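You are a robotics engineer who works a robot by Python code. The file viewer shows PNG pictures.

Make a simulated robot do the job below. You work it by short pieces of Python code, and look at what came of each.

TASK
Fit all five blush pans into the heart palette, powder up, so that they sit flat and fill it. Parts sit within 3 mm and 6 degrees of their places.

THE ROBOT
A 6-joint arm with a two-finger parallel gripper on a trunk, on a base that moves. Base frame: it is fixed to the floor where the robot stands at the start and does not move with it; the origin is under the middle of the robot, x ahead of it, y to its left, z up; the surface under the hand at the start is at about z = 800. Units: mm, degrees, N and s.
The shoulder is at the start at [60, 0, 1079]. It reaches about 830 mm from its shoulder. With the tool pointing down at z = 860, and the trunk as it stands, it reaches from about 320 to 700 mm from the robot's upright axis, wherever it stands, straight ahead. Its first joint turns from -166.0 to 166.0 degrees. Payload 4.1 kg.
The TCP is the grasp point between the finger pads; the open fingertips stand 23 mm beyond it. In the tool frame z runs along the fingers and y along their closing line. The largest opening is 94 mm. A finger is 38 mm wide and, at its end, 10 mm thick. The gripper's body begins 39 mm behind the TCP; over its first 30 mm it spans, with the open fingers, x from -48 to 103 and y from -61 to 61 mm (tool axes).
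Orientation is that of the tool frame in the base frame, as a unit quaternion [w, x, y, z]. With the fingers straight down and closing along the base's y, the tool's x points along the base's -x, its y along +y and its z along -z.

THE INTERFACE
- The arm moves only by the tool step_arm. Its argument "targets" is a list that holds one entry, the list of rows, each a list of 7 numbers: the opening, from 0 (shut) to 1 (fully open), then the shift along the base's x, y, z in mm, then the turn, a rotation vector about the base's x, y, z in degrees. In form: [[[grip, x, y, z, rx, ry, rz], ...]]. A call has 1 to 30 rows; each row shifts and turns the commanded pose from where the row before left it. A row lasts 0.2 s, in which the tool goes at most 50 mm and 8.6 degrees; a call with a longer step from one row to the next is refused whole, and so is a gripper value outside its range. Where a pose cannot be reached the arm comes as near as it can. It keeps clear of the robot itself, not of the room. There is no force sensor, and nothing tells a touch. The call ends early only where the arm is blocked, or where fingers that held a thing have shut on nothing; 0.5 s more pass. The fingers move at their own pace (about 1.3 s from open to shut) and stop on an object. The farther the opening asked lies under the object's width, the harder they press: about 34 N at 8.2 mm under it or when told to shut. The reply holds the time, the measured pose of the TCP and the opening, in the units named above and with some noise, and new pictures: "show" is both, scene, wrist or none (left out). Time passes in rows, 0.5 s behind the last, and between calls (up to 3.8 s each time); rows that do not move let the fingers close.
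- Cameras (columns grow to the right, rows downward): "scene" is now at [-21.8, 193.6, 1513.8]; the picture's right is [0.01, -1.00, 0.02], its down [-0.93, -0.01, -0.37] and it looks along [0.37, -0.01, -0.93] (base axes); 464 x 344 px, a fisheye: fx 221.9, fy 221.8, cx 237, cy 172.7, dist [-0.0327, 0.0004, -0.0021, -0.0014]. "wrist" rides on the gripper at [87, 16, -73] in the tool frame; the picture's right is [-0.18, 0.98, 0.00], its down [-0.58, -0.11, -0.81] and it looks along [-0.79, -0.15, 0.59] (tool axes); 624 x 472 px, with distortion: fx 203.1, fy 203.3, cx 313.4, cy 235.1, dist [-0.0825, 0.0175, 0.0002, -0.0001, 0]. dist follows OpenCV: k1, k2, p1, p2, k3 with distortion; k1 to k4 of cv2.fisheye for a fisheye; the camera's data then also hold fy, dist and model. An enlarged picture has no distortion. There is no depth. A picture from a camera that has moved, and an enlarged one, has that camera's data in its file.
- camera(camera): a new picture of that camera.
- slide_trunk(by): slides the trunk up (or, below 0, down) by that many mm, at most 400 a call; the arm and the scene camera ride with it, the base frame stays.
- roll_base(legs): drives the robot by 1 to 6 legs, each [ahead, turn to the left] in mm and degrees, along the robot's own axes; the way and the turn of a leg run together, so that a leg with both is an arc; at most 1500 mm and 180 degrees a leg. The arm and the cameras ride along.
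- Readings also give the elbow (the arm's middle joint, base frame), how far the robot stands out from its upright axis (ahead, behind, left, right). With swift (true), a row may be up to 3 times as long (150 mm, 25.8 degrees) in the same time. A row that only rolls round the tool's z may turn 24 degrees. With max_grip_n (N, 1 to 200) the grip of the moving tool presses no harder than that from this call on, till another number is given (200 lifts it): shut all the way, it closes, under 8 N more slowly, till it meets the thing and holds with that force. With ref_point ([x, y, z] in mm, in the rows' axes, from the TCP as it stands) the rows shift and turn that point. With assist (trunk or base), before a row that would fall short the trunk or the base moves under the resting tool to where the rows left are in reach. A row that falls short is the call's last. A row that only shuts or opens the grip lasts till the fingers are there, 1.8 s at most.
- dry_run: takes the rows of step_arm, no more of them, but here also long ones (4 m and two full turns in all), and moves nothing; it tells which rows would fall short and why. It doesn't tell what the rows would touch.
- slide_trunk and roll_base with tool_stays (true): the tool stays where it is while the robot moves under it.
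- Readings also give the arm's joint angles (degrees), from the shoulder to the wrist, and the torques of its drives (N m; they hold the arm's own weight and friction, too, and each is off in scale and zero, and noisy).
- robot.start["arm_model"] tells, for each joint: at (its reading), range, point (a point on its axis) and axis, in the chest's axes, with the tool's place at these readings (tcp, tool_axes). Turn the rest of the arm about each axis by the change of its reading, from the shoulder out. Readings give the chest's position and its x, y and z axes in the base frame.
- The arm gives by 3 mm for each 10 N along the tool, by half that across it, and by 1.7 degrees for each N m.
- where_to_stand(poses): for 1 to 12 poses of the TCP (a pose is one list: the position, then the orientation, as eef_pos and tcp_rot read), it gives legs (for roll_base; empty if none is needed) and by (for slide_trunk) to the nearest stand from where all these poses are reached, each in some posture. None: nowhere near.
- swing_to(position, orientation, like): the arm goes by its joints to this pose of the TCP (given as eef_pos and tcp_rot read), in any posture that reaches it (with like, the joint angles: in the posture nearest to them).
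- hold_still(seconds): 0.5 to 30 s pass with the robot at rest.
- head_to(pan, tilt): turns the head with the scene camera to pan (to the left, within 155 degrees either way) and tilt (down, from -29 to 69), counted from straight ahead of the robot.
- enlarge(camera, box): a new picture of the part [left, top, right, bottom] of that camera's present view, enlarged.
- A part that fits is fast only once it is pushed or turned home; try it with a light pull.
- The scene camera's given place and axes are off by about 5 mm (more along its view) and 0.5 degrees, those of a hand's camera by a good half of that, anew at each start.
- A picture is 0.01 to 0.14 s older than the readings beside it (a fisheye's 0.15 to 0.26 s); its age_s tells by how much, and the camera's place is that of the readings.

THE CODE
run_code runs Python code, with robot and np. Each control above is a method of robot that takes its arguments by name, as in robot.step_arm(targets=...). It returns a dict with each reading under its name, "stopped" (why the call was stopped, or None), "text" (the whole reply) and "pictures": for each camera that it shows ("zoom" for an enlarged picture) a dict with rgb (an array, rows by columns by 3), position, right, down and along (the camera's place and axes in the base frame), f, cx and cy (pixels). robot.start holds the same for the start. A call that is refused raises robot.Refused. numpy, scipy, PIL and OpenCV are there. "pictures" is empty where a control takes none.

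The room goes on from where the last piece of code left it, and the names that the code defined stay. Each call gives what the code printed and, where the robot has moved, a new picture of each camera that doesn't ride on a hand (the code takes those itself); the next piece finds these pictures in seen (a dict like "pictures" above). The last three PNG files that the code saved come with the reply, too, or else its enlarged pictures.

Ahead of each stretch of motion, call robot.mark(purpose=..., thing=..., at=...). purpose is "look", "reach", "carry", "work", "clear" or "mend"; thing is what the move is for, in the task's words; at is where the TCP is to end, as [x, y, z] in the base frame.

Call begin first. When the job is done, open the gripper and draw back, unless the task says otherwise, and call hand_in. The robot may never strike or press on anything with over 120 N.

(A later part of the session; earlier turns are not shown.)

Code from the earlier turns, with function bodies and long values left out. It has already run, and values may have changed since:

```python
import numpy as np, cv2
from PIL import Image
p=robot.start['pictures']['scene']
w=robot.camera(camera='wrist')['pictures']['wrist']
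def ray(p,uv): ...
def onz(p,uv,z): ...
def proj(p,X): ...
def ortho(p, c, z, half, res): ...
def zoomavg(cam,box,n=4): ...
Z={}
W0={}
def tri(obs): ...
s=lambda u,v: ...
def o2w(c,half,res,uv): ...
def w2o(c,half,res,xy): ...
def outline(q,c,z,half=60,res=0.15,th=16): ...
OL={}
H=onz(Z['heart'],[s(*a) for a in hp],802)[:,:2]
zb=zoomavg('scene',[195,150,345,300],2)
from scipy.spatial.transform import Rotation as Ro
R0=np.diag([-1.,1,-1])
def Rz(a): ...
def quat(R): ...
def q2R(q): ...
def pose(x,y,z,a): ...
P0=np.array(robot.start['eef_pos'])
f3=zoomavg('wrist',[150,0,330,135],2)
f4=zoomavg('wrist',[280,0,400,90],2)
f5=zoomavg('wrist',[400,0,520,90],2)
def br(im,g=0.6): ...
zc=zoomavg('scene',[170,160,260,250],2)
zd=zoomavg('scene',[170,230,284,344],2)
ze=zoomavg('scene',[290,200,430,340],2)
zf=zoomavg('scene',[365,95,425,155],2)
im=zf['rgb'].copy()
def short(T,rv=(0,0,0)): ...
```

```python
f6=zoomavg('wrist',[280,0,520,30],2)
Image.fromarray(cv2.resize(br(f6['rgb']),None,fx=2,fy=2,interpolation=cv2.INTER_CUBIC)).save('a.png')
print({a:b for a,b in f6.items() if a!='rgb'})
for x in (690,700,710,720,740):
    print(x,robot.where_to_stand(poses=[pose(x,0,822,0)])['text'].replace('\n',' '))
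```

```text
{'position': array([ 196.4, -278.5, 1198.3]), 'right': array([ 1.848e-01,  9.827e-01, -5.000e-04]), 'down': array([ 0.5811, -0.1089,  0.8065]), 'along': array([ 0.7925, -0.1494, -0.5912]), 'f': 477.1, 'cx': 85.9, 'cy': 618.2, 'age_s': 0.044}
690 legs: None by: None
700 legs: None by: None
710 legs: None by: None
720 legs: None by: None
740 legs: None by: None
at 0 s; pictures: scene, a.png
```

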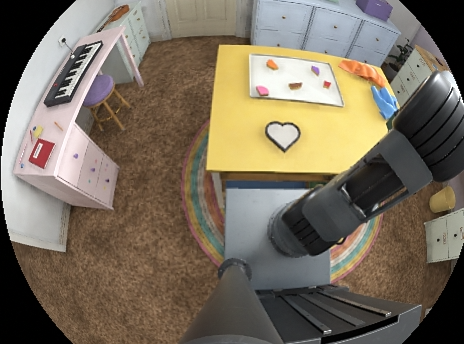

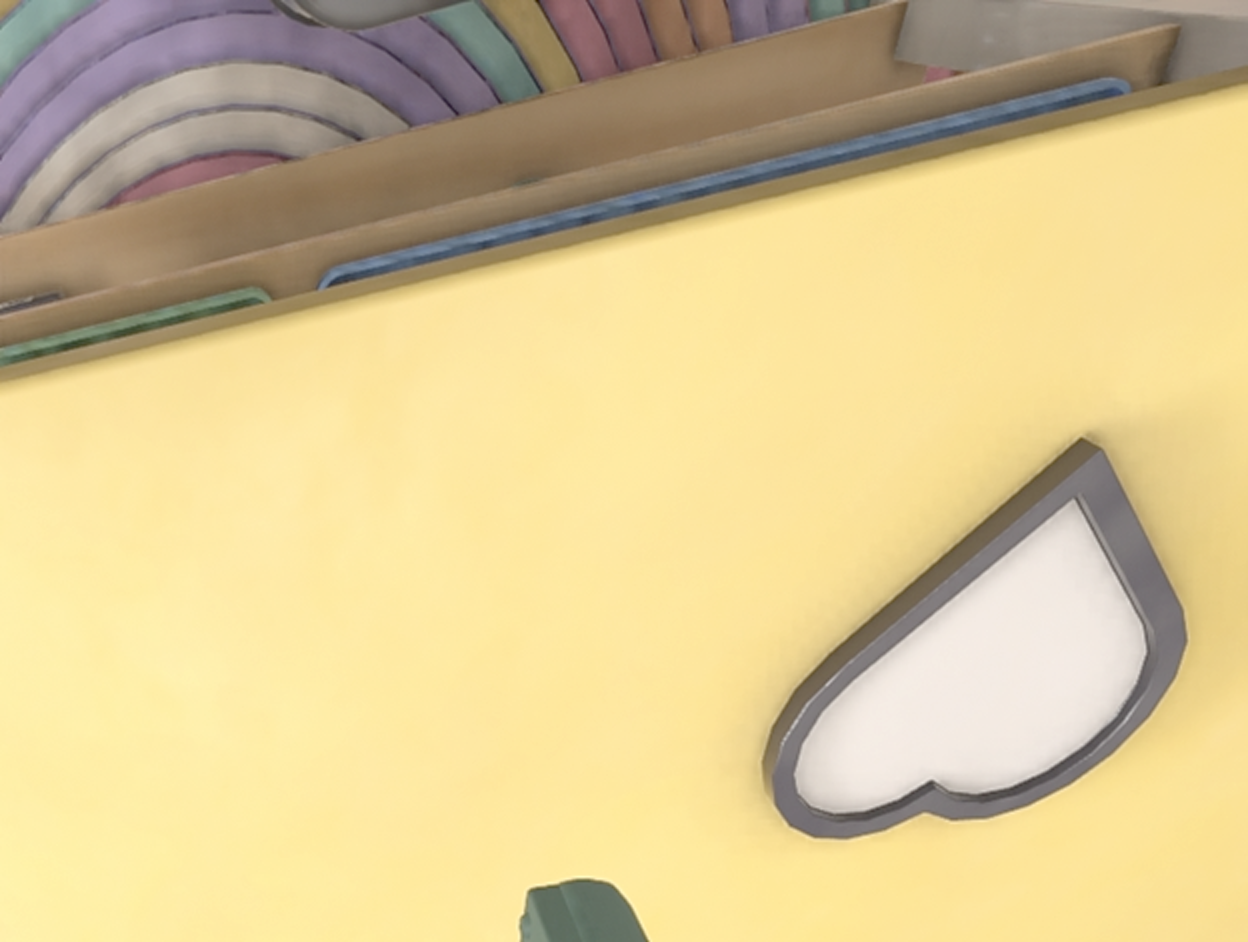

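```python
d=ray(f6,(452,2))[0];print('shelf/leg',f6['position']+d*(257-f6['position'][1])/d[1]);d=ray(f6,(589,13))[0];print(f6['position']+d*(257-f6['position'][1])/d[1])
g1=zoomavg('wrist',[440,125,490,163],4);g2=zoomavg('scene',[270,114,296,140],4);g3=zoomavg('wrist',[468,75,518,113],4)
def crop(q,c,h=50,k=6,g=.7):
    a=q['rgb'][c[1]-h:c[1]+h,c[0]-h:c[0]+h];return cv2.resize(br(a,g),None,fx=k,fy=k,interpolation=cv2.INTER_CUBIC)
cs=[tuple(proj(q,X)[0].astype(int)) for q,X in((g1,(470,4,798)),(g2,(470,4,798)),(g3,(358,5,798)))];print(cs)
Image.fromarray(np.hstack([crop(q,c) for q,c in zip((g1,g2,g3),cs)])).save('a.png')
cs2=[(280,250),(222,250),(230,250)]
Image.fromarray(np.hstack([crop(q,c,60,5,1) for q,c in zip((W0['rp'],Z['red'],Z['orange']),cs2)])).save('b.png')
```

```text
shelf/leg [328.44563331 257.          24.85686575]
[327.13983091 257.         354.67483066]
[(np.int64(318), np.int64(245)), (np.int64(226), np.int64(224)), (np.int64(293), np.int64(137))]
at 0 s; pictures: a.png, b.png
```

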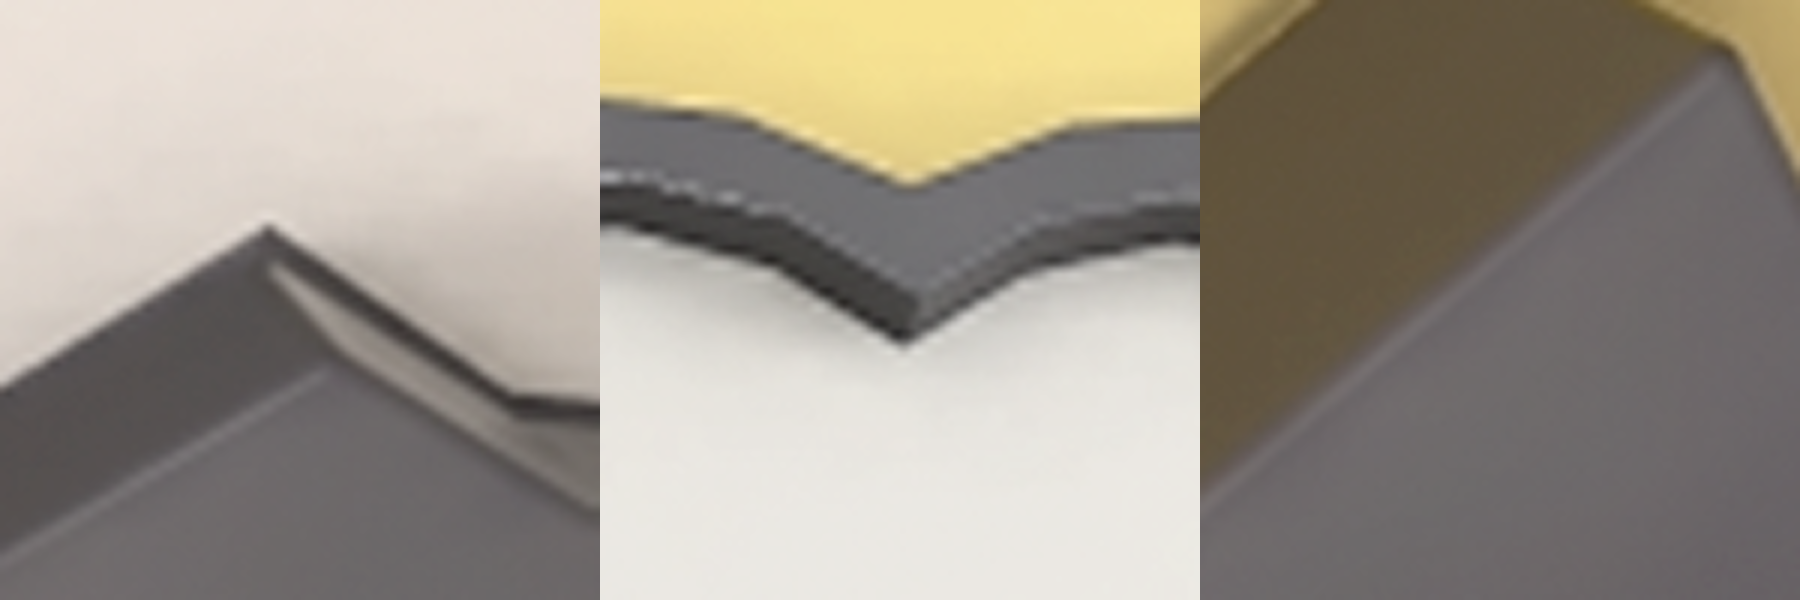

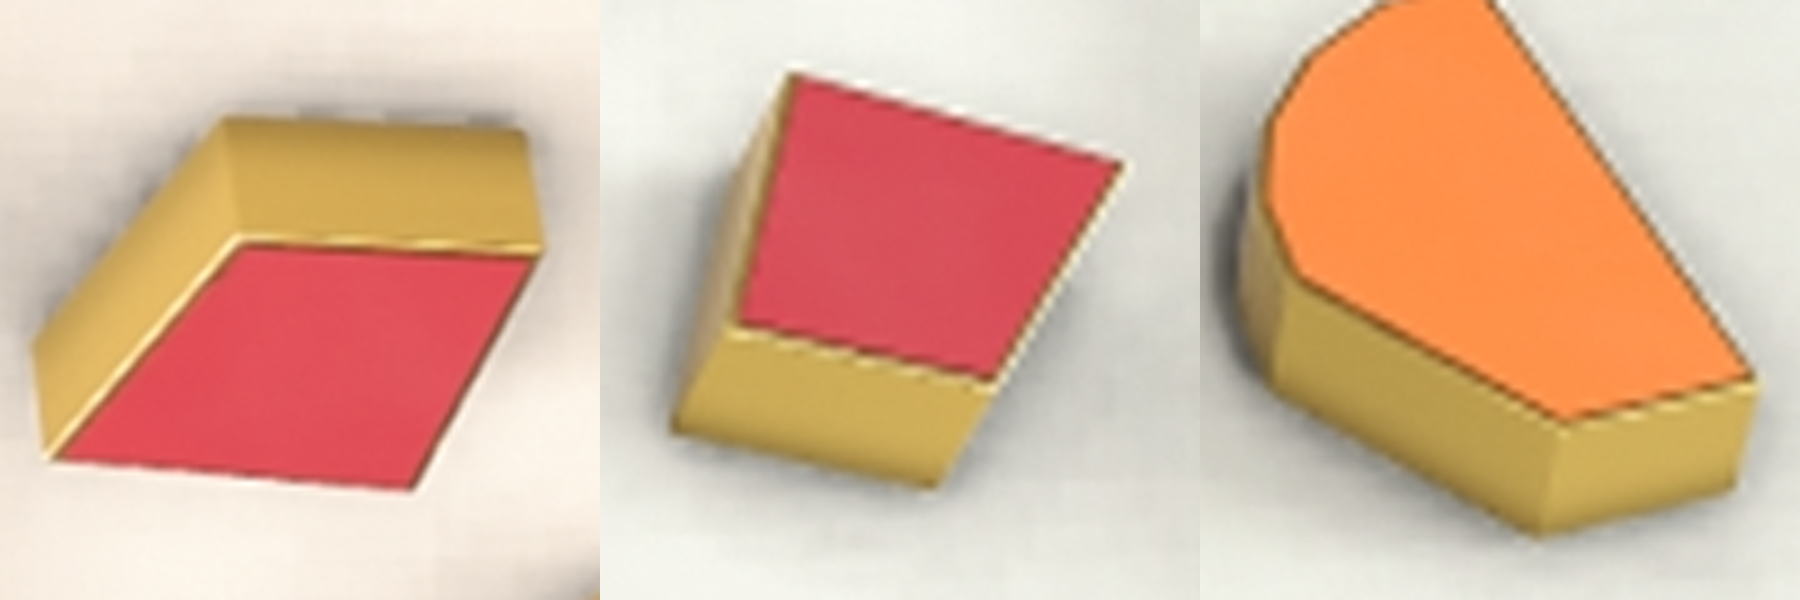

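```python
def uncrop(c,uv,h=50,k=6): return (c[0]-h+(uv[0]+.5)/k-.5,c[1]-h+(uv[1]+.5)/k-.5)
def height(q,top,bot,zt):
    X=onz(q,top,zt)[0];hs=np.arange(0,30,.05)
    e=np.linalg.norm(proj(q,X-np.outer(hs,[0,0,1]))-bot,axis=1);return round(hs[e.argmin()],1),round(e.min(),1)
print('depth',height(g1,uncrop(cs[0],(338,358)),uncrop(cs[0],(268,223)),802),height(g2,uncrop(cs[1],(321,300)),uncrop(cs[1],(304,348)),802))
print('pan',height(W0['rp'],uncrop(cs2[0],(239,234),60,5),uncrop(cs2[0],(224,116),60,5),805),height(Z['red'],uncrop(cs2[1],(394,392),60,5),uncrop(cs2[1],(338,490),60,5),805),height(Z['orange'],uncrop(cs2[2],(363,430),60,5),uncrop(cs2[2],(343,540),60,5),805))
from scipy.optimize import least_squares,minimize
def r2(a): a=np.radians(a);return np.array([[np.cos(a),-np.sin(a)],[np.sin(a),np.cos(a)]])
def heart(x,y,a,S):
    # CCW from tip; (x,y) = centre of the square
    h=S/np.sqrt(2);pts=[(-h,0)]
    for i in range(10): t=np.radians(-135+20*i);pts.append((h/2+S/2*np.cos(t),-h/2+S/2*np.sin(t)))
    for i in range(1,10): t=np.radians(-45+20*i);pts.append((h/2+S/2*np.cos(t),h/2+S/2*np.sin(t)))
    return np.array(pts)@r2(a).T+[x,y]
Hc=np.vstack([H[:1],H[:0:-1]])
r=least_squares(lambda v:(heart(*v)-Hc).ravel(),[415,4,0,74]);HP=r.x;print(HP,np.abs(r.fun).max())
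def area(P): return .5*np.sum(P[:,0]*np.roll(P[:,1],-1)-P[:,1]*np.roll(P[:,0],-1))
def centroid(P):
    c=P[:,0]*np.roll(P[:,1],-1)-P[:,1]*np.roll(P[:,0],-1);return ((P+np.roll(P,-1,0))*c[:,None]).sum(0)/(3*c.sum())
def sdist(P,X):
    # signed distance (outside positive) and nearest edge
    A=P;E=np.roll(P,-1,0)-P;D=X[:,None]-A[None]
    t=np.clip((D*E).sum(2)/(E*E).sum(1),0,1);d=np.linalg.norm(D-t[...,None]*E,axis=2);i=d.argmin(1)
    B=A+E;c=((A[:,1]>X[:,1:2])!=(B[:,1]>X[:,1:2]))&(X[:,0:1]<A[:,0]+E[:,0]*(X[:,1:2]-A[:,1])/(E[:,1]+1e-12))
    return d.min(1)*np.where(c.sum(1)%2,-1,1),i
def dens(P,st=1.5):
    return np.vstack([np.linspace(a,b,max(2,int(np.linalg.norm(b-a)/st)),endpoint=False) for a,b in zip(P,np.roll(P,-1,0))])
def refine(P,o):
    P=np.array(P,float)
    for it in range(3):
        d,i=sdist(P,o);L=[]
        for j in range(len(P)):
            a,b=P[j],P[(j+1)%len(P)];x=o[(i==j)&(np.abs(d)<2.5)];x=x[(np.linalg.norm(x-a,axis=1)>1.3)&(np.linalg.norm(x-b,axis=1)>1.3)]
            if len(x)<4: x=np.array([a,b])
            m=x.mean(0);n=np.linalg.svd(x-m,full_matrices=False)[2][1];L.append((n,n@m))
        P=np.array([np.linalg.solve([L[j-1][0],L[j][0]],[L[j-1][1],L[j][1]]) for j in range(len(P))])
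    return P
def offset(P,d):
    E=np.roll(P,-1,0)-P;N=np.stack([E[:,1],-E[:,0]],1)/np.linalg.norm(E,axis=1)[:,None];d=np.ones(len(P))*d
    return np.array([np.linalg.solve([N[j-1],N[j]],[N[j-1]@P[j]+d[j-1],N[j]@P[j]+d[j]]) for j in range(len(P))])
V0={'orange':[(880.5,14),(876.4,23.8),(867.2,33.1),(857,37.9),(844.4,39.2),(832.9,35.9),(811.3,7.5),(818.8,-13.4)],
'purple':[(863.6,-200.9),(842,-195.6),(800,-219.9),(806,-224.9),(817,-228.8),(850.9,-233.6)],
'red':[(756.6,-244.5),(722,-232.3),(714.8,-257.7),(745.4,-276.7)],
'brown':[(722.5,-117.2),(705.4,-51.8),(679,-61),(686.7,-90.8),(691.8,-101.9),(699.7,-110),(711.3,-116)],
'pink':[(673.9,99.8),(627.1,84.1),(632.8,50.9),(642.7,48.8),(655,50.9),(666.5,57.8),(674.5,67.7),(677.9,78.1),(677.8,90.7)]}
V={k:refine(V0[k],OL[k]) for k in V0}
def desc(P):
    e=np.roll(P,-1,0)-P
    return ' '.join('%.1f@%.1f'%(np.linalg.norm(a),np.degrees(np.arctan2(a[1],a[0]))) for a in e)
for k in V: print(k,centroid(V[k]).round(1),desc(V[k]))
SH={k:V[k]-centroid(V[k]) for k in V}
def put(S,t): return S@r2(t[2]).T+t[:2]
LAY={'red':[-27,-3,154],'brown':[14,-41,30],'orange':[37,-20,-69],'pink':[38,33,65],'purple':[2,22,-127]}
def layout(S,g=5):
    H0=heart(0,0,0,S);ks=list(LAY);D={k:dens(SH[k],2) for k in ks}
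    def f(v):
        T=dict(zip(ks,v.reshape(-1,3)));out=[]
        for k in ks:
            X=put(D[k],T[k]);out.append(1.41*np.maximum(0,g+sdist(H0,X)[0])**2)
            for m in ks:
                if m!=k: out.append(np.maximum(0,g-sdist(put(SH[m],T[m]),X)[0])**2)
        return np.concatenate(out)
    r=least_squares(f,np.array([LAY[k] for k in ks],float).ravel());T=dict(zip(ks,r.x.reshape(-1,3)))
    for k in ks:
        X=put(D[k],T[k]);print(k,T[k].round(1),'wall',round(-sdist(H0,X)[0].max(),1),{m:float(round(sdist(put(SH[m],T[m]),X)[0].min(),1)) for m in ks if m!=k})
    return T
LAY=layout(HP[3])
COL={'orange':(255,145,77),'purple':(172,125,225),'red':(216,82,92),'brown':(143,99,78),'pink':(255,144,187)}
im=np.full((800,800,3),255,np.uint8)
def pl(im,uv,col,t=1): cv2.polylines(im,[np.round(np.array(uv)*16).astype(np.int32)],True,col,t,cv2.LINE_AA,4)
pl(im,w2o((5,0),80,.2,heart(0,0,0,HP[3])),(0,0,0))
for k in LAY: pl(im,w2o((5,0),80,.2,put(SH[k],LAY[k])),COL[k],2)
Image.fromarray(im).save('a.png')
```

```text
depth (np.float64(6.6), np.float64(6.3)) (np.float64(6.8), np.float64(0.2))
pan (np.float64(14.4), np.float64(0.1)) (np.float64(13.7), np.float64(0.3)) (np.float64(14.5), np.float64(0.9))
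[415.79373573   4.61271647  -0.93097944  74.27409407] 0.8363727792402642
orange [843.5  15.4] 10.9@114.4 12.0@134.6 11.8@154.1 12.0@173.0 12.4@-166.2 35.9@-126.9 22.4@-71.1 67.7@24.3
purple [ 835.9 -215.5] 22.3@166.9 49.3@-150.5 9.1@-38.3 12.0@-18.6 33.4@-8.0 35.7@68.7
red [ 735.4 -253. ] 37.6@160.8 27.2@-105.2 36.4@-31.8 35.1@70.5
brown [700.9 -84.5] 67.8@104.9 28.2@-160.7 31.4@-75.1 12.1@-65.0 12.1@-45.2 12.1@-25.1 11.4@-5.6
pink [653.1  73.7] 49.8@-160.9 34.2@-80.1 11.3@-8.3 12.3@11.1 12.2@31.0 11.9@50.9 12.4@70.8 11.5@90.7 11.2@111.0
red [-25.4  -1.2 154. ] wall 2.4 {'brown': 2.3, 'orange': 3.6, 'pink': 28.0, 'purple': 2.8}
brown [ 10.1 -37.7  30. ] wall 2.3 {'red': 2.4, 'orange': 2.4, 'pink': 27.4, 'purple': 3.8}
orange [ 35.  -18.  -69.3] wall 1.8 {'red': 3.6, 'brown': 2.4, 'pink': 2.6, 'purple': 2.6}
pink [38.7 30.5 64.3] wall 2.3 {'red': 28.0, 'brown': 27.3, 'orange': 2.6, 'purple': 2.7}
purple [   2.3   28.3 -126.9] wall 2.7 {'red': 2.8, 'brown': 3.8, 'orange': 2.6, 'pink': 2.7}
at 0 s; pictures: a.png
```

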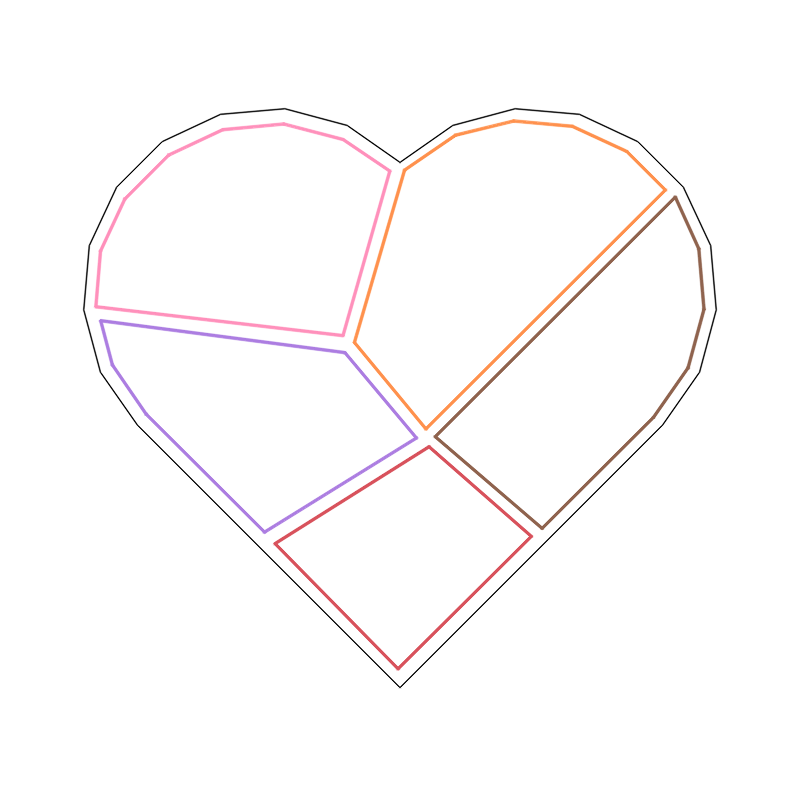

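```python
LOG=[robot.start]
def st(r):
    global cur
    cur=r;LOG.append({k:v for k,v in r.items() if k!='pictures'})
    print('stopped',r['stopped'],'| t',r['clock'],'pos',r['eef_pos'],'rot',r['tcp_rot'],'open',r['opening'],'\n  q',r['joint angles'],'tau',r['joint torques'],'\n  elbow',r['elbow'],'chest',r['chest position'],'base',r['robot x, y, heading'],'trunk',r['trunk travel left (down, up)'])
    return r
robot.mark(purpose='reach',thing='red blush pan',at=[755,-263,827])
r=st(robot.roll_base(legs=[[38,0]]))
if not r['stopped']: r=st(robot.slide_trunk(by=-90))
print(r['text'])
```

```text
stopped None | t 1.5 pos [319.5, -291.4, 1126.1] rot [0.002, 0.0, 1.0, -0.003] open 94.2 
  q [52.8, 1.8, 0.0, 110.4, 0.0, 67.6, -52.8] tau [0.68, -7.93, -0.24, -7.58, 0.1, 0.05, -0.02] 
  elbow [127.6, -38.3, 1391.1] chest [34.7, 3.4, 1083.8] base [35.3, 0.5, 0.0] trunk [-509.0, 81.0]
stopped None | t 3.1 pos [321.0, -293.3, 1035.9] rot [0.001, 0.0, 1.0, -0.001] open 94.2 
  q [52.8, 2.2, 0.0, 110.0, 0.0, 67.8, -52.9] tau [0.34, -9.06, -0.5, -7.08, 0.02, 0.0, 0.05] 
  elbow [128.8, -36.1, 1300.2] chest [35.0, 3.9, 994.9] base [35.0, 0.5, 0.0] trunk [-419.0, 171.0]
clock: 3.1
eef_pos: [321.0, -293.3, 1035.9]
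tcp_rot: [0.001, 0.0, 1.0, -0.001]
opening: 94.2
joint angles: [52.8, 2.2, 0.0, 110.0, 0.0, 67.8, -52.9]
joint torques: [0.34, -9.06, -0.5, -7.08, 0.02, 0.0, 0.05]
elbow: [128.8, -36.1, 1300.2]
trunk travel left (down, up): [-419.0, 171.0]
robot x, y, heading: [35.0, 0.5, 0.0]
stands out: [335.0, 256.0, 282.0, 355.0]
chest position: [35.0, 3.9, 994.9]
chest axes: [[1.0, 0.0007, 0.0027], [-0.0007, 1.0, -0.0038], [-0.0027, 0.0038, 1.0]]
head pan, tilt: [0.5, 68.8]
at 3 s; pictures: scene
```

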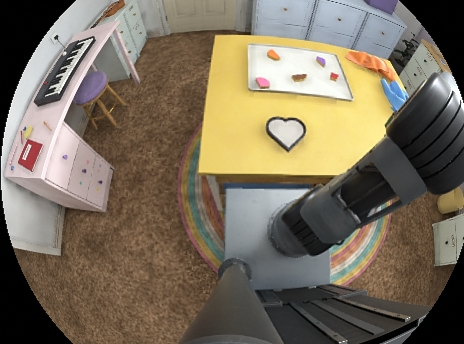

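```python
def look(cam,X,half,n=3,full=None):
    # enlarged picture round the point X that covers +-half mm
    q=full or robot.camera(camera=cam)['pictures'][cam]
    X=np.array(X,float);a=np.radians(np.arange(0,360,30))
    uv=proj(q,X+half*np.stack([np.cos(a),np.sin(a),0*a],1));h,w_=q['rgb'].shape[:2]
    lo=np.maximum(np.floor(uv.min(0)),0);hi=np.minimum(np.ceil(uv.max(0)),[w_,h])
    return zoomavg(cam,[int(lo[0]),int(lo[1]),int(hi[0]),int(hi[1])],n)
def fitpose(S,o,t0,scale=False):
    o=o[::3]
    f=lambda t:sdist(put(S*(t[3] if scale else 1),t),o)[0]
    r=least_squares(f,list(t0)+([1.] if scale else []),loss='soft_l1',f_scale=.3)
    return r.x,float(np.sqrt(np.mean(r.fun**2)))
S1=robot.camera(camera='scene')['pictures']['scene'];W1=robot.camera(camera='wrist')['pictures']['wrist']
print({a:b for a,b in S1.items() if a!='rgb'})
Z1={};POS={}
for k in V:
    c=centroid(V[k]);Z1[k]=look('scene',[*c,806],60,2,S1)
ims=[ortho(Z1[k],centroid(V[k]),806,70,.3) for k in V]
Z1['heart']=look('scene',[420,5,800],85,3,S1);ims.append(ortho(Z1['heart'],(420,5),802,70,.3))
for im,k in zip(ims,V): pl(im,w2o(centroid(V[k]),70,.3,V[k]),(0,255,0))
pl(ims[5],w2o((420,5),70,.3,heart(*HP)),(0,255,0))
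Image.fromarray(np.vstack([np.hstack(ims[:3]),np.hstack(ims[3:])])).save('a.png')
Image.fromarray(W1['rgb']).save('w.png')
```

```text
{'position': array([  30.7,  172.2, 1426.8]), 'right': array([ 0.0087, -1.    ,  0.0038]), 'down': array([-0.931 , -0.0095, -0.3648]), 'along': array([ 3.648e-01, -3.000e-04, -9.311e-01]), 'f': 221.9, 'cx': 237.0, 'cy': 172.7, 'fy': 221.8, 'dist': array([-0.0327,  0.0004, -0.0021, -0.0014]), 'model': 'fisheye', 'age_s': 0.203}
at 3 s; pictures: a.png, w.png
```

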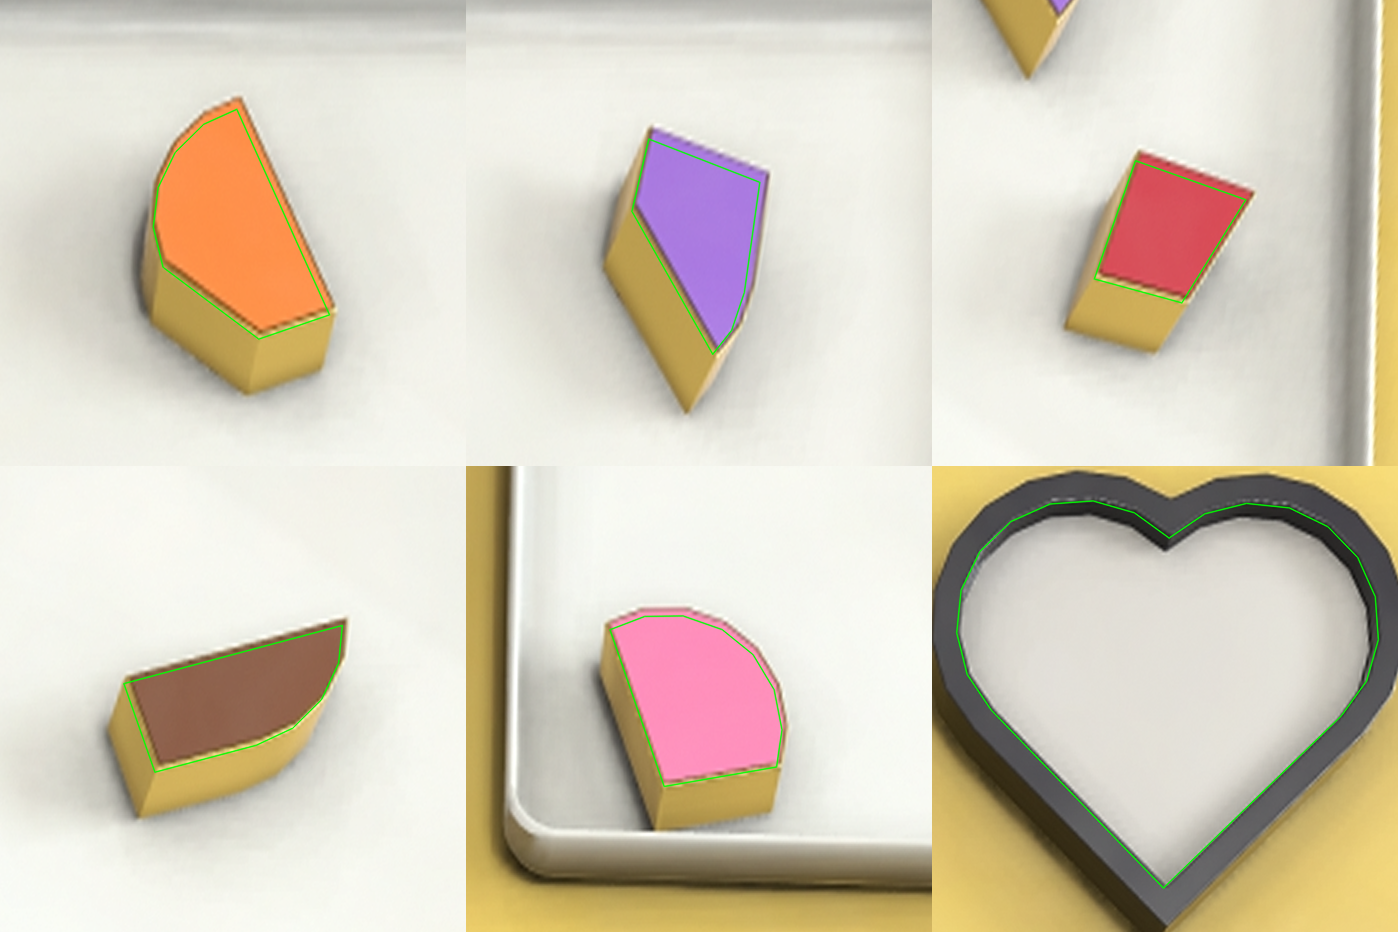

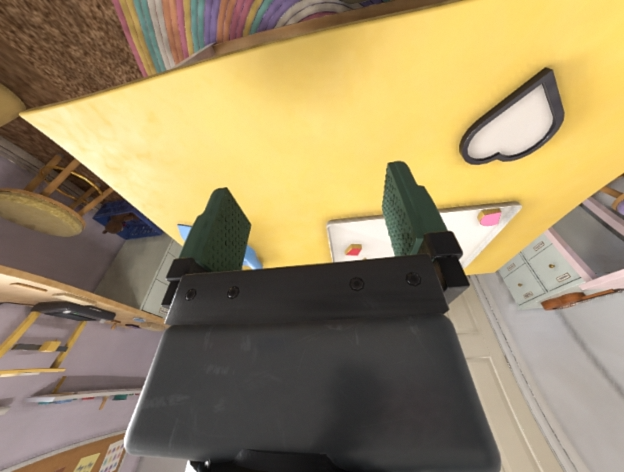

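```python
def Ry(a): return Ro.from_euler('y',a,degrees=True).as_matrix()
def Rx(a): return Ro.from_euler('x',a,degrees=True).as_matrix()
C=Ry(-90)@R0
KM=np.array([95,1,989,314.5,7.2,335,6.5,177.,0])
def fk(q,km=None):
    km=KM if km is None else km
    A=Rz(-q[0]);e=km[:3]+A@[km[8],0,0]+A@Ry(q[1]+km[4])@[0,0,km[3]];F=A@Ry(q[1]+q[2]-90)
    wr=e+F@Ry(-km[6])@[km[5],0,0];R=F@Rx(q[3])@Ry(q[4])@Rx(q[5])@C
    return wr+R[:,2]*km[7],R
def q6(r): return np.array(r['joint angles'])[[0,1,3,4,5,6]]
def ik(P,R,near):
    wr=P-R[:,2]*KM[7]-KM[:3];q0=-np.degrees(np.arctan2(wr[1],wr[0]));r_=np.hypot(*wr[:2])-KM[8];d=np.hypot(r_,wr[2]);a,b=KM[3],KM[5]
    al=np.degrees(np.arccos(np.clip((a*a+d*d-b*b)/(2*a*d),-1,1)));ga=np.degrees(np.arccos(np.clip((a*a+b*b-d*d)/(2*a*b),-1,1)))
    u=90-np.degrees(np.arctan2(wr[2],r_))-al;q1=u-KM[4];q2=u+180-ga+KM[6]-q1
    M=(Rz(-q0)@Ry(q1+q2-90)).T@R@C.T;e=Ro.from_matrix(M).as_euler('XYX',degrees=True);best=None
    for c in (e,np.array([e[0]+180,-e[1],e[2]+180])):
        c=near[3:]+(c-near[3:]+180)%360-180;s_=np.abs(c-near[3:]).sum()
        if best is None or s_<best[0]: best=(s_,c)
    return np.r_[q0,q1,q2,best[1]],d
def TR(az,t): return Rz(az)@Ry(-t)@Rz(180)@R0   # tool x (camera side) towards az, fingers lean t towards az
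CORN=np.array([-19,0,23.])
def tcp_for(c,az,t):
    R=TR(az,t);return np.array(c,float)-R@(CORN if t>0 else np.array([0,0,23.])),R
print(fk(q6(cur))[0],cur['eef_pos'])
np.set_printoptions(suppress=True,precision=2,linewidth=160)
for n,c,az,ts,near in [('red',(749,-259,799),-31.8,(22,26,30,35),-170),('purple',(841,-214,799),-8,(45,48,51),170),('orange',(843,18,799),24.3,(40,43,46),150)]:
    for t in ts:
        P,R=tcp_for(c,az,t);print(n,t,P,*ik(P,R,np.array([0,0,0,0,50,near])))
for n,c,az,t in [('red',(377,13,803),122,28),('purple',(415,28,803),-136,48),('orange',(452,-10,803),-46,43)]:
    P,R=tcp_for(c,az,t);print(n,t,P,*ik(P,R,np.array([0,0,0,0,50,0])))
```

```text
[ 321.04011083 -296.7968484  1031.62579542] [321.0, -293.3, 1035.9]
red 22 [ 756.65 -263.74  827.44] [  20.79   77.88   22.8    -4.85   57.78 -167.18] 647.4568777504301
red 26 [ 754.94 -262.69  828.  ] [  20.56   70.2    38.46   -6.82   45.98 -165.12] 634.4121692426671
red 30 [ 753.21 -261.61  828.42] [  20.33   66.11   47.33   -9.42   37.43 -162.53] 621.757184301306
red 35 [ 751.02 -260.25  828.74] [  20.03   62.6    55.59  -14.37   28.12 -157.59] 606.6205111457369
purple 45 [ 838.2  -213.61  828.7 ] [ 17.66  85.9   13.7   11.55  36.37 163.79] 650.8456581451189
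purple 48 [ 836.66 -213.39  828.51] [ 17.78  78.47  29.35  17.    25.58 158.  ] 643.4565876035017
purple 51 [ 835.14 -213.18  828.24] [ 17.9   75.42  36.63  24.29  18.95 150.61] 636.5528179711084
orange 40 [842.79  17.91 828.83] [  2.66  78.22  26.81  26.24  41.24 138.38] 645.2601162067918
orange 43 [841.37  17.26 828.78] [  3.01  74.4   35.34  32.89  35.18 131.45] 637.9685928714371
orange 46 [839.95  16.62 828.64] [  3.35  72.08  41.06  40.68  30.8  123.57] 631.0907953161524
red 28 [373.83  18.07 832.23] [  9.39  19.99 133.29  27.58  49.53  26.32] 327.2530616995716
purple 48 [418.15  31.04 832.51] [-16.21  38.03 109.26 -20.75  78.01 -14.93] 436.7161123132634
orange 43 [450.76  -8.71 832.78] [-15.84  20.35 141.98 -98.02  37.39 -26.16] 283.89255456975377
at 3 s; pictures: none, as the robot has not moved
```

```python
def now(): return np.array(cur['eef_pos'],float),q2R(cur['tcp_rot'])
def plan(fn,vmax=45,wmax=8.2,ease=True):
    # fn(s), s in 0..1 -> (P,R,grip); resampled to row limits with soft ends
    ss=np.linspace(0,1,401);Q=[fn(s_) for s_ in ss]
    c=np.r_[0,np.cumsum([max(np.linalg.norm(b[0]-a[0])/vmax,np.degrees(Ro.from_matrix(b[1]@a[1].T).magnitude())/wmax,1e-6) for a,b in zip(Q,Q[1:])])]
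    n=1
    while True:
        wt=np.ones(n)
        if ease and n>2: wt[0]=wt[-1]=.55
        if wt.sum()>=c[-1]: break
        n+=1
    return [fn(float(np.interp(u,c,ss))) for u in np.cumsum(wt)/wt.sum()*c[-1]]
def rows_of(Q):
    P,R=now();out=[]
    for p_,r_,g in Q:
        out.append([float(g),*map(float,p_-P),*map(float,Ro.from_matrix(r_@R.T).as_rotvec(degrees=True))]);P,R=p_,r_
    return out
def check(Q,every=2):
    q=q6(cur)
    for i,(p_,r_,g) in enumerate(Q):
        q,d=ik(p_,r_,q)
        if i%every==0 or i==len(Q)-1: print(i,p_.round(),q.round(),round(d))
    k=int(np.ceil(len(Q)/30));print(robot.dry_run(targets=[rows_of(Q[::-1][::k][::-1])])['text'])
def run(Q,**kw):
    rows=rows_of(Q)
    for i in range(0,len(rows),30):
        r=st(robot.step_arm(targets=[rows[i:i+30]],**kw))
        if r['stopped']: print(r['text']);break
    return r
def sm(s_,a=0,b=1): u=np.clip((s_-a)/(b-a),0,1);return u*u*(3-2*u)
def li(s_,a=0,b=1): return float(np.clip((s_-a)/(b-a),0,1))
G=lambda mm:mm/94.2
Hw1=look('wrist',[420,5,800],80,3,W1)
FING=[(94.2,zoomavg('wrist',[195,180,265,233],3),zoomavg('wrist',[360,155,440,215],3),cur)]
Pa,Ra=now();Pb,Rb=tcp_for((749,-259,830),-31.8,27)
Q=plan(lambda s_:(Pa+(Pb-Pa)*[1-(1-s_)**1.5,s_,s_**1.3],TR(180+148.2*s_,27*s_**1.5),G(94.2-34*s_)))
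check(Q)
```

```text
0 [ 340. -292. 1034.] [ 50.   4. 108.  -0.  69. -54.] 442
2 [ 406. -289. 1023.] [ 42.  12.  99.  -1.  69. -62.] 476
4 [ 468. -286. 1008.] [ 36.  21.  90.  -3.  70. -71.] 512
6 [ 526. -283.  991.] [ 31.  30.  79.  -6.  72. -81.] 547
8 [ 579. -279.  973.] [ 28.  39.  68.  -9.  73. -92.] 579
10 [ 627. -276.  953.] [  24.   47.   57.  -11.   73. -104.] 605
12 [ 669. -273.  933.] [  22.   55.   46.  -13.   71. -117.] 623
14 [ 705. -270.  911.] [  21.   62.   38.  -14.   68. -130.] 635
16 [ 734. -266.  889.] [  20.   66.   35.  -13.   61. -144.] 639
18 [ 752. -263.  866.] [  20.   67.   38.   -9.   50. -160.] 635
19 [ 755. -262.  859.] [  21.   66.   41.   -7.   47. -165.] 632
every row is in reach
at 3 s; pictures: scene, 126_zoom.png, 127_zoom.png, 128_zoom.png
```

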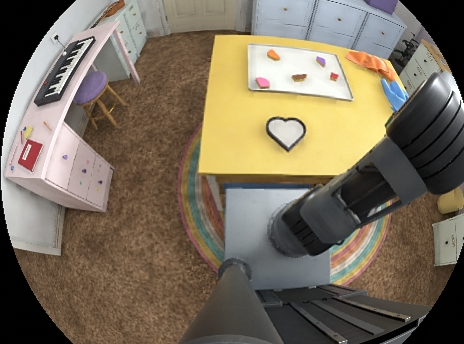

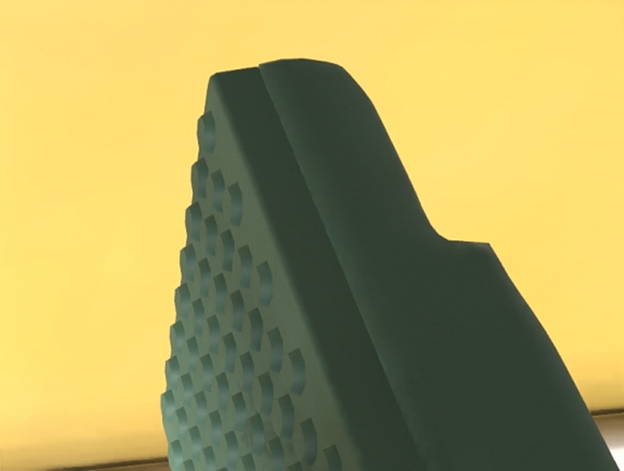

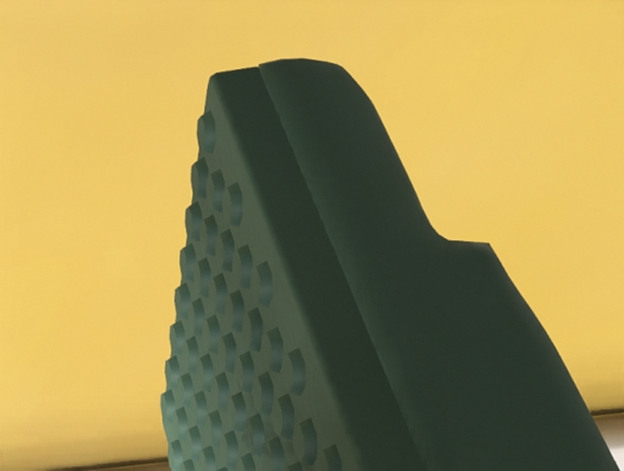

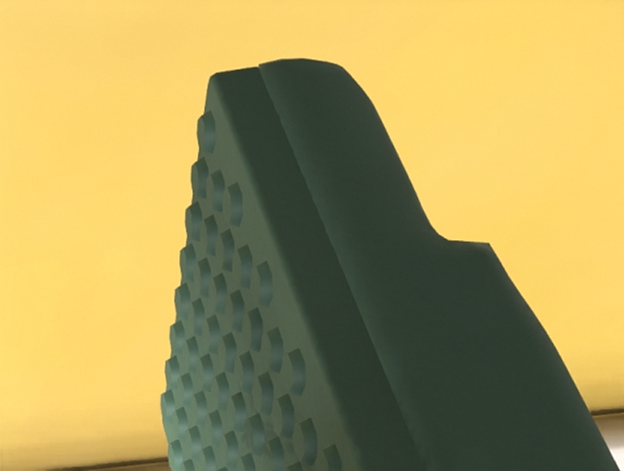

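```python
robot.mark(purpose='reach',thing='red blush pan',at=[755,-262,828])
run(Q)
def wl(X,half,n=3):
    global cur
    r=robot.camera(camera='wrist');f=r['pictures']['wrist'];q=look('wrist',X,half,n,f)
    if 'eef_pos' in r: cur=r
    q['P'],q['R']=now();q['open']=cur['opening'];f['P'],f['R']=now();return q,f
A1,F1=wl([740,-255,806],50)
print(cur['eef_pos'],cur['tcp_rot'],cur['clock'])
Image.fromarray(np.hstack([F1['rgb'],A1['rgb']])).save('a.png')
im=ortho(A1,(740,-255),806,50,.15);pl(im,w2o((740,-255),50,.15,V['red']),(0,255,0));Image.fromarray(im).save('b.png')
```

```text
stopped None | t 8.1 pos [756.1, -264.7, 857.2] rot [0.065, 0.935, -0.265, 0.226] open 60.0 
  q [20.7, 65.9, 0.0, 43.0, -7.3, 44.6, -165.1] tau [0.6, -21.48, 0.12, -8.1, -0.06, -0.57, 0.02] 
  elbow [377.8, -106.5, 1083.9] chest [37.1, 1.0, 995.0] base [35.1, 0.5, 0.0] trunk [-419.0, 171.0]
[756.1, -264.7, 857.2] [0.065, 0.935, -0.265, 0.226] 8.1
Traceback (most recent call last):
  File "code18", line 11, in <module>
    Image.fromarray(np.hstack([F1['rgb'],A1['rgb']])).save('a.png')
                    ~~~~~~~~~^^^^^^^^^^^^^^^^^^^^^^^
ValueError: all the input array dimensions except for the concatenation axis must match exactly, but along dimension 0, the array at index 0 has size 472 and the array at index 1 has size 471
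at 8 s; pictures: scene, 133_zoom.png, 134_zoom.png, 135_zoom.png
```

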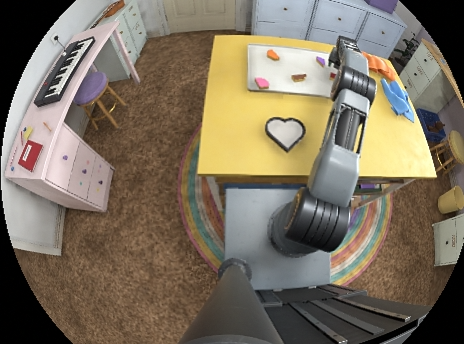

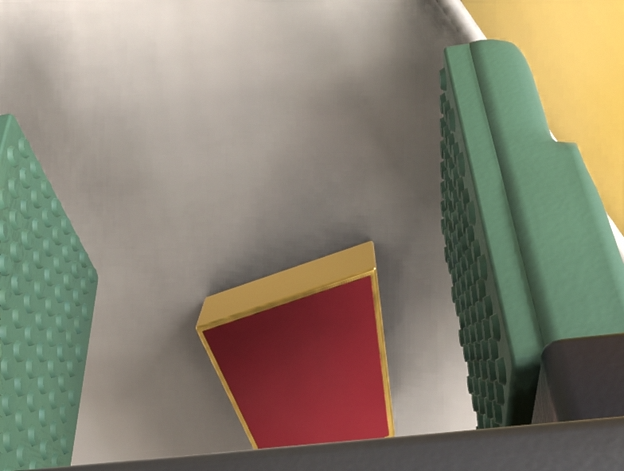

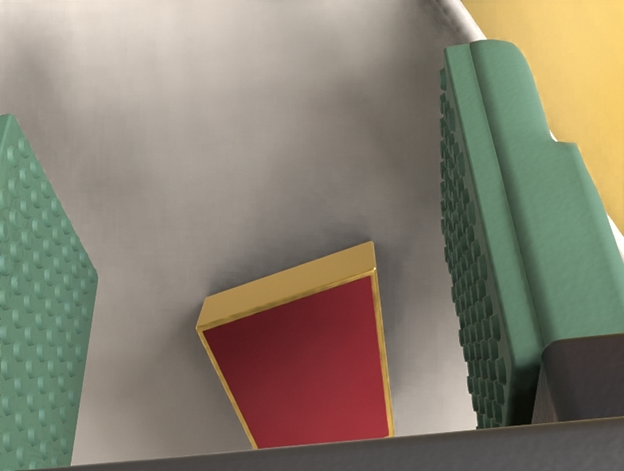

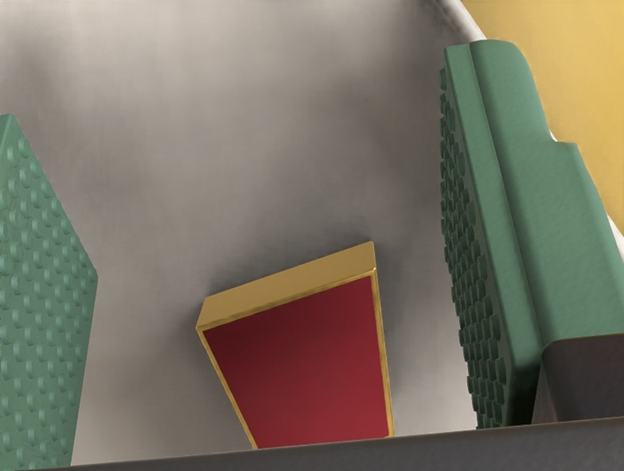

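```python
def hs(*ims):
    h=max(len(a) for a in ims);return np.hstack([np.pad(a,((0,h-len(a)),(0,0),(0,0))) for a in ims])
def vs(*ims):
    h=max(a.shape[1] for a in ims);return np.vstack([np.pad(a,((0,0),(0,h-a.shape[1]),(0,0))) for a in ims])
def sv(n,im): Image.fromarray(im).save(n+'.png')
def up(im,k=2): return cv2.resize(im,None,fx=k,fy=k,interpolation=cv2.INTER_CUBIC)
FING.append((cur['opening'],zoomavg('wrist',[220,175,290,228],3),zoomavg('wrist',[330,160,410,220],3),cur))
sv('a',vs(hs(FING[0][1]['rgb'],FING[0][2]['rgb']),hs(FING[1][1]['rgb'],FING[1][2]['rgb'])))
im=ortho(A1,(740,-255),806,40,.1);pl(im,w2o((740,-255),40,.1,V['red']),(0,255,0));sv('b',im)
sv('c',up(A1['rgb']))
for q,r in ((w,robot.start),(FING[0][1],FING[0][3]),(FING[1][1],FING[1][3])):
    R=q2R(r['tcp_rot']);print(R.T@(q['position']-r['eef_pos']),(np.array([q['right'],q['down'],q['along']])@R).round(4).tolist())
```

```text
[ 87.2   15.35 -72.63] [[-0.1848, 0.9827, -0.0015], [-0.5811, -0.1105, -0.8063], [-0.7925, -0.1482, 0.5915]]
[ 88.15  16.45 -73.21] [[-0.182, 0.9833, -0.0003], [-0.5811, -0.1078, -0.8066], [-0.7932, -0.1466, 0.5911]]
[ 86.36  16.24 -72.06] [[-0.1827, 0.9832, -0.0008], [-0.5811, -0.1086, -0.8066], [-0.7931, -0.1469, 0.5911]]
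at 8 s; pictures: a.png, b.png, c.png
```

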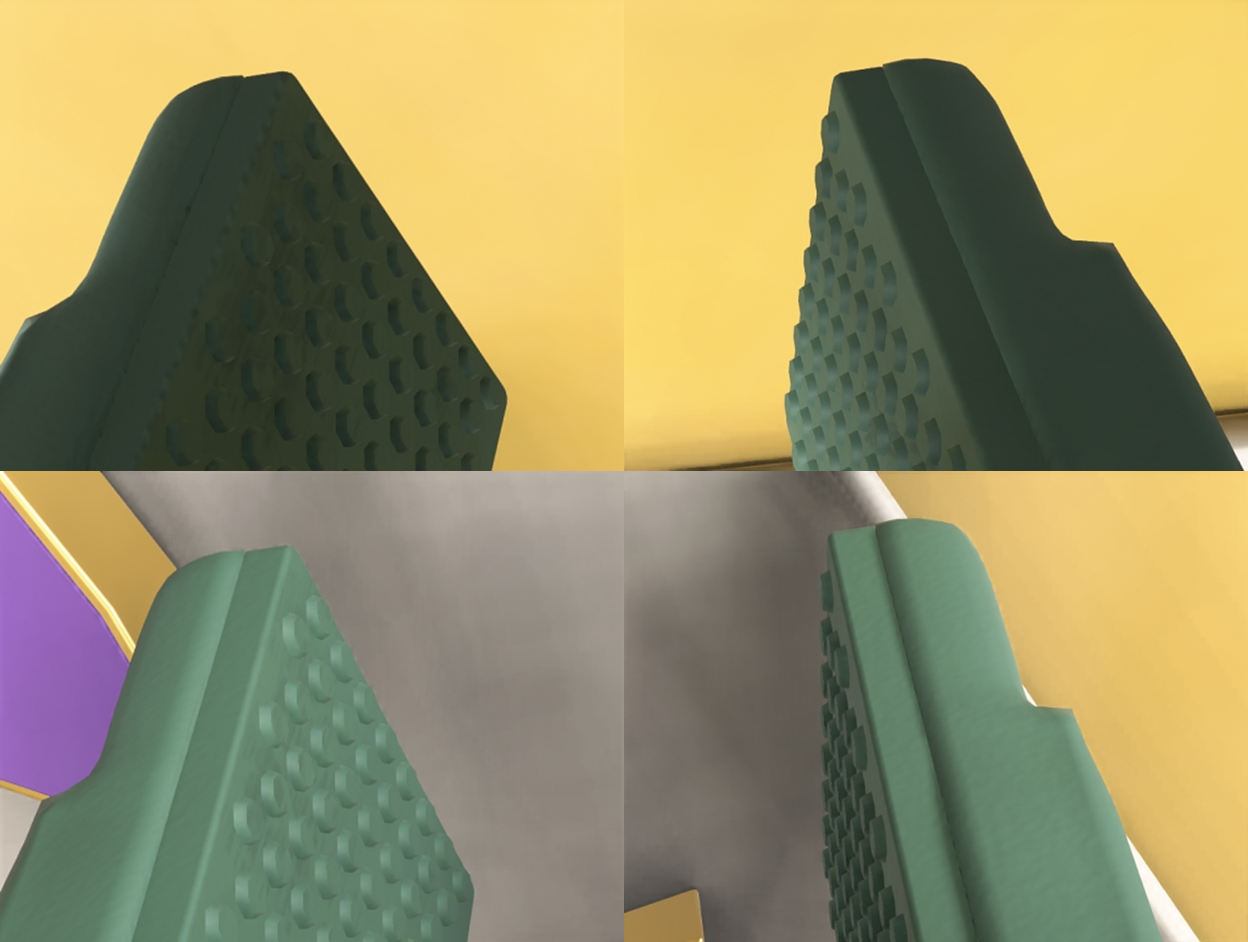

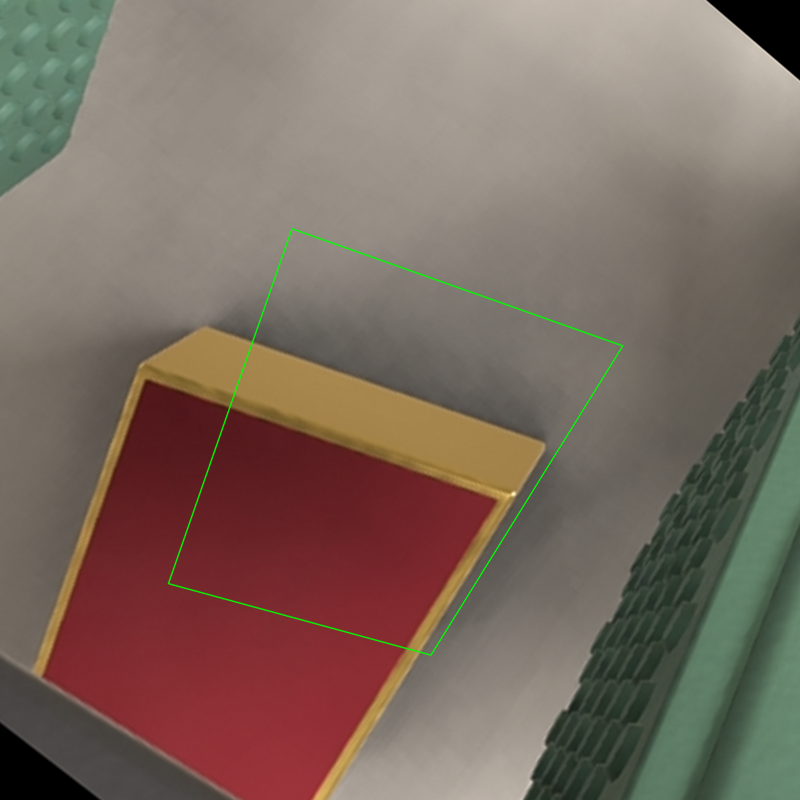

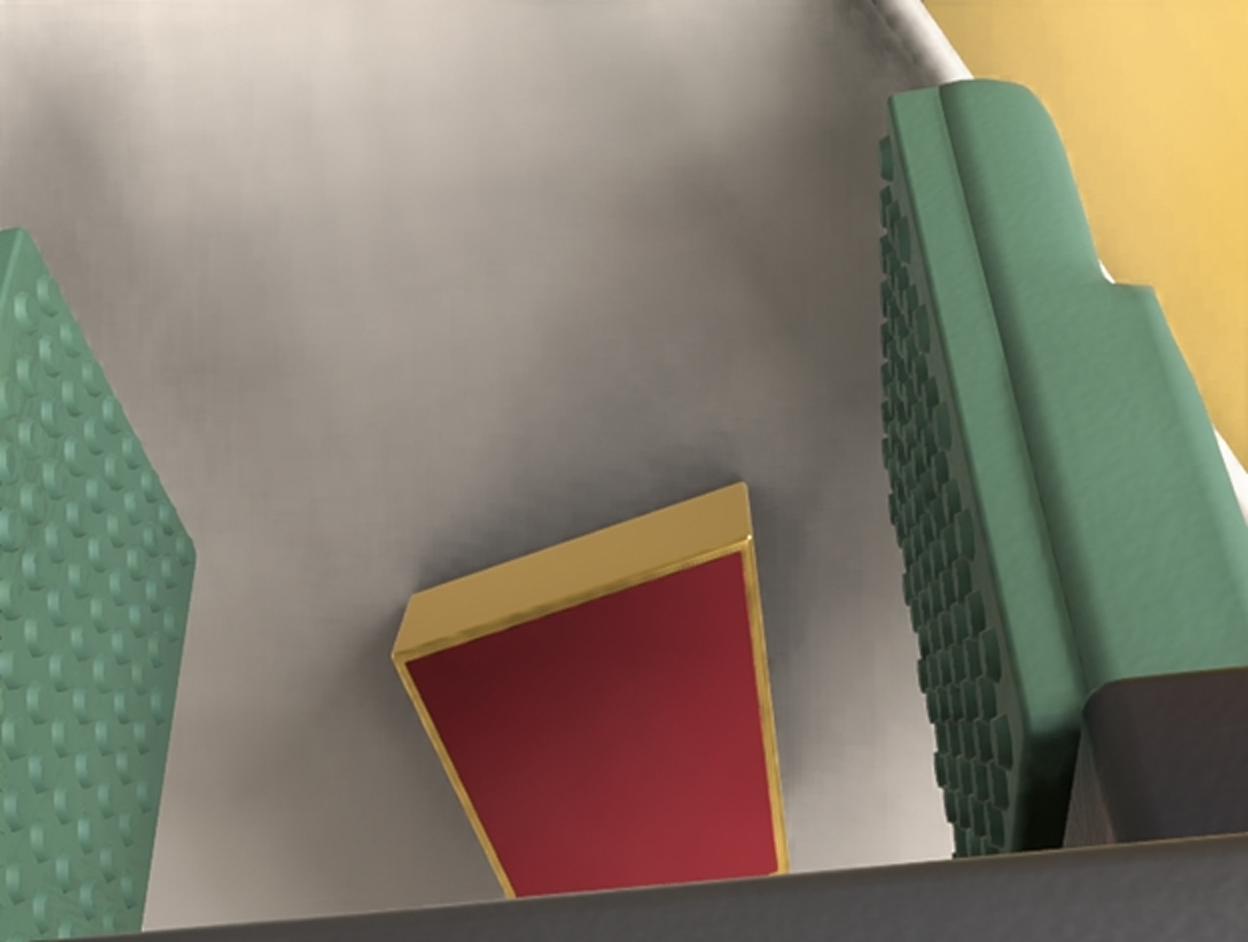

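```python
CAMP=np.array([87.2,16.0,-72.6]);CAMR=Ro.from_matrix(np.array([[-0.1832,0.9831,-0.0008],[-0.5811,-0.109,-0.8065],[-0.7929,-0.1472,0.5912]]).T).as_matrix()
def camR(q): return Ro.from_matrix(np.array([q['right'],q['down'],q['along']]).T).as_matrix()
def setcam(q,P,R): q=dict(q);q['position']=np.array(P,float);q['right'],q['down'],q['along']=R.T;return q
def corr(q,e): R=camR(q);return setcam(q,q['position']+R@e[:3],R@Ro.from_rotvec(e[3:6],degrees=True).as_matrix())
def toolpose(q): R=camR(q)@CAMR.T;return q['position']-R@CAMP,R
FO=[(0,1,(291,70),1,-1),(0,1,(509,393),-1,-1),(0,2,(211,75),1,1),(1,1,(291,73),1,-1),(1,1,(475,417),-1,-1),(1,2,(205,62),1,1)]
for i,j,uv,sx,sy in FO:
    q=setcam(FING[i][j],CAMP,CAMR);d=ray(q,uv)[0];print(FING[i][0],sx,sy,'at z23',CAMP+d*(23-CAMP[2])/d[2])
h2=lambda u,v:((u+.5)/2-.5,(v+.5)/2-.5)
uc=lambda i,u,v:uncrop(cs2[i],(u,v),60,5)
OB={'r1':[('w',1,A1,h2(392,656)),('w',0,W0['rp'],uc(0,416,493)),('s',0,Z['red'],uc(1,189,69))],
'r2':[('w',1,A1,h2(753,535)),('w',0,W0['rp'],uc(0,45,461)),('s',0,Z['red'],uc(1,531,160))],
'r3':[('w',0,W0['rp'],uc(0,239,234)),('s',0,Z['red'],uc(1,394,392))],
'tip':[('s',0,Z['heart'],s(601,937)),('w',0,W0['heart'],(423,56))],
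'tipb':[('s',0,Z['heart'],s(586,968)),('w',0,W0['heart'],(407,43))],
'nf':[('s',0,g2,uncrop(cs[1],(304,348))),('w',0,g1,uncrop(cs[0],(268,223)))],
'no':[('s',0,g2,uncrop(cs[1],(310,188))),('w',0,W0['heart'],(262,386))],
'p1':[('s',0,Z['pink'],(681-464,735-464)),('w',0,W0['pink'],(1613-1248,193))]}
for k in('r1','r2'): print(k,tri([(o[2],o[3]) for o in OB[k][:2]]),tri([(o[2],o[3]) for o in OB[k][::2]]))
Ap=look('wrist',[825,-210,815],50,3,F1)
sv('a',hs(up(Hw1['rgb']),up(Z1['heart']['rgb'])));sv('b',up(Ap['rgb']));sv('c',up(F1['rgb']))
```

```text
94.2 1 -1 at z23 [ 17.55 -50.48  23.  ]
94.2 -1 -1 at z23 [-19.08 -50.67  23.  ]
94.2 1 1 at z23 [16.96 44.02 23.  ]
60.0 1 -1 at z23 [ 17.52 -33.87  23.  ]
60.0 -1 -1 at z23 [-19.39 -33.98  23.  ]
60.0 1 1 at z23 [17.17 27.29 23.  ]
r1 (array([ 746.6, -242.3,  820.1]), [np.float64(6.1), np.float64(6.1)]) (array([ 746.1, -235.4,  817.8]), [np.float64(0.9), np.float64(0.9)])
r2 (array([ 734.5, -276.4,  818.7]), [np.float64(6.7), np.float64(6.7)]) (array([ 734. , -270.3,  817.6]), [np.float64(1.1), np.float64(1.1)])
at 8 s; pictures: b.png, c.png
```

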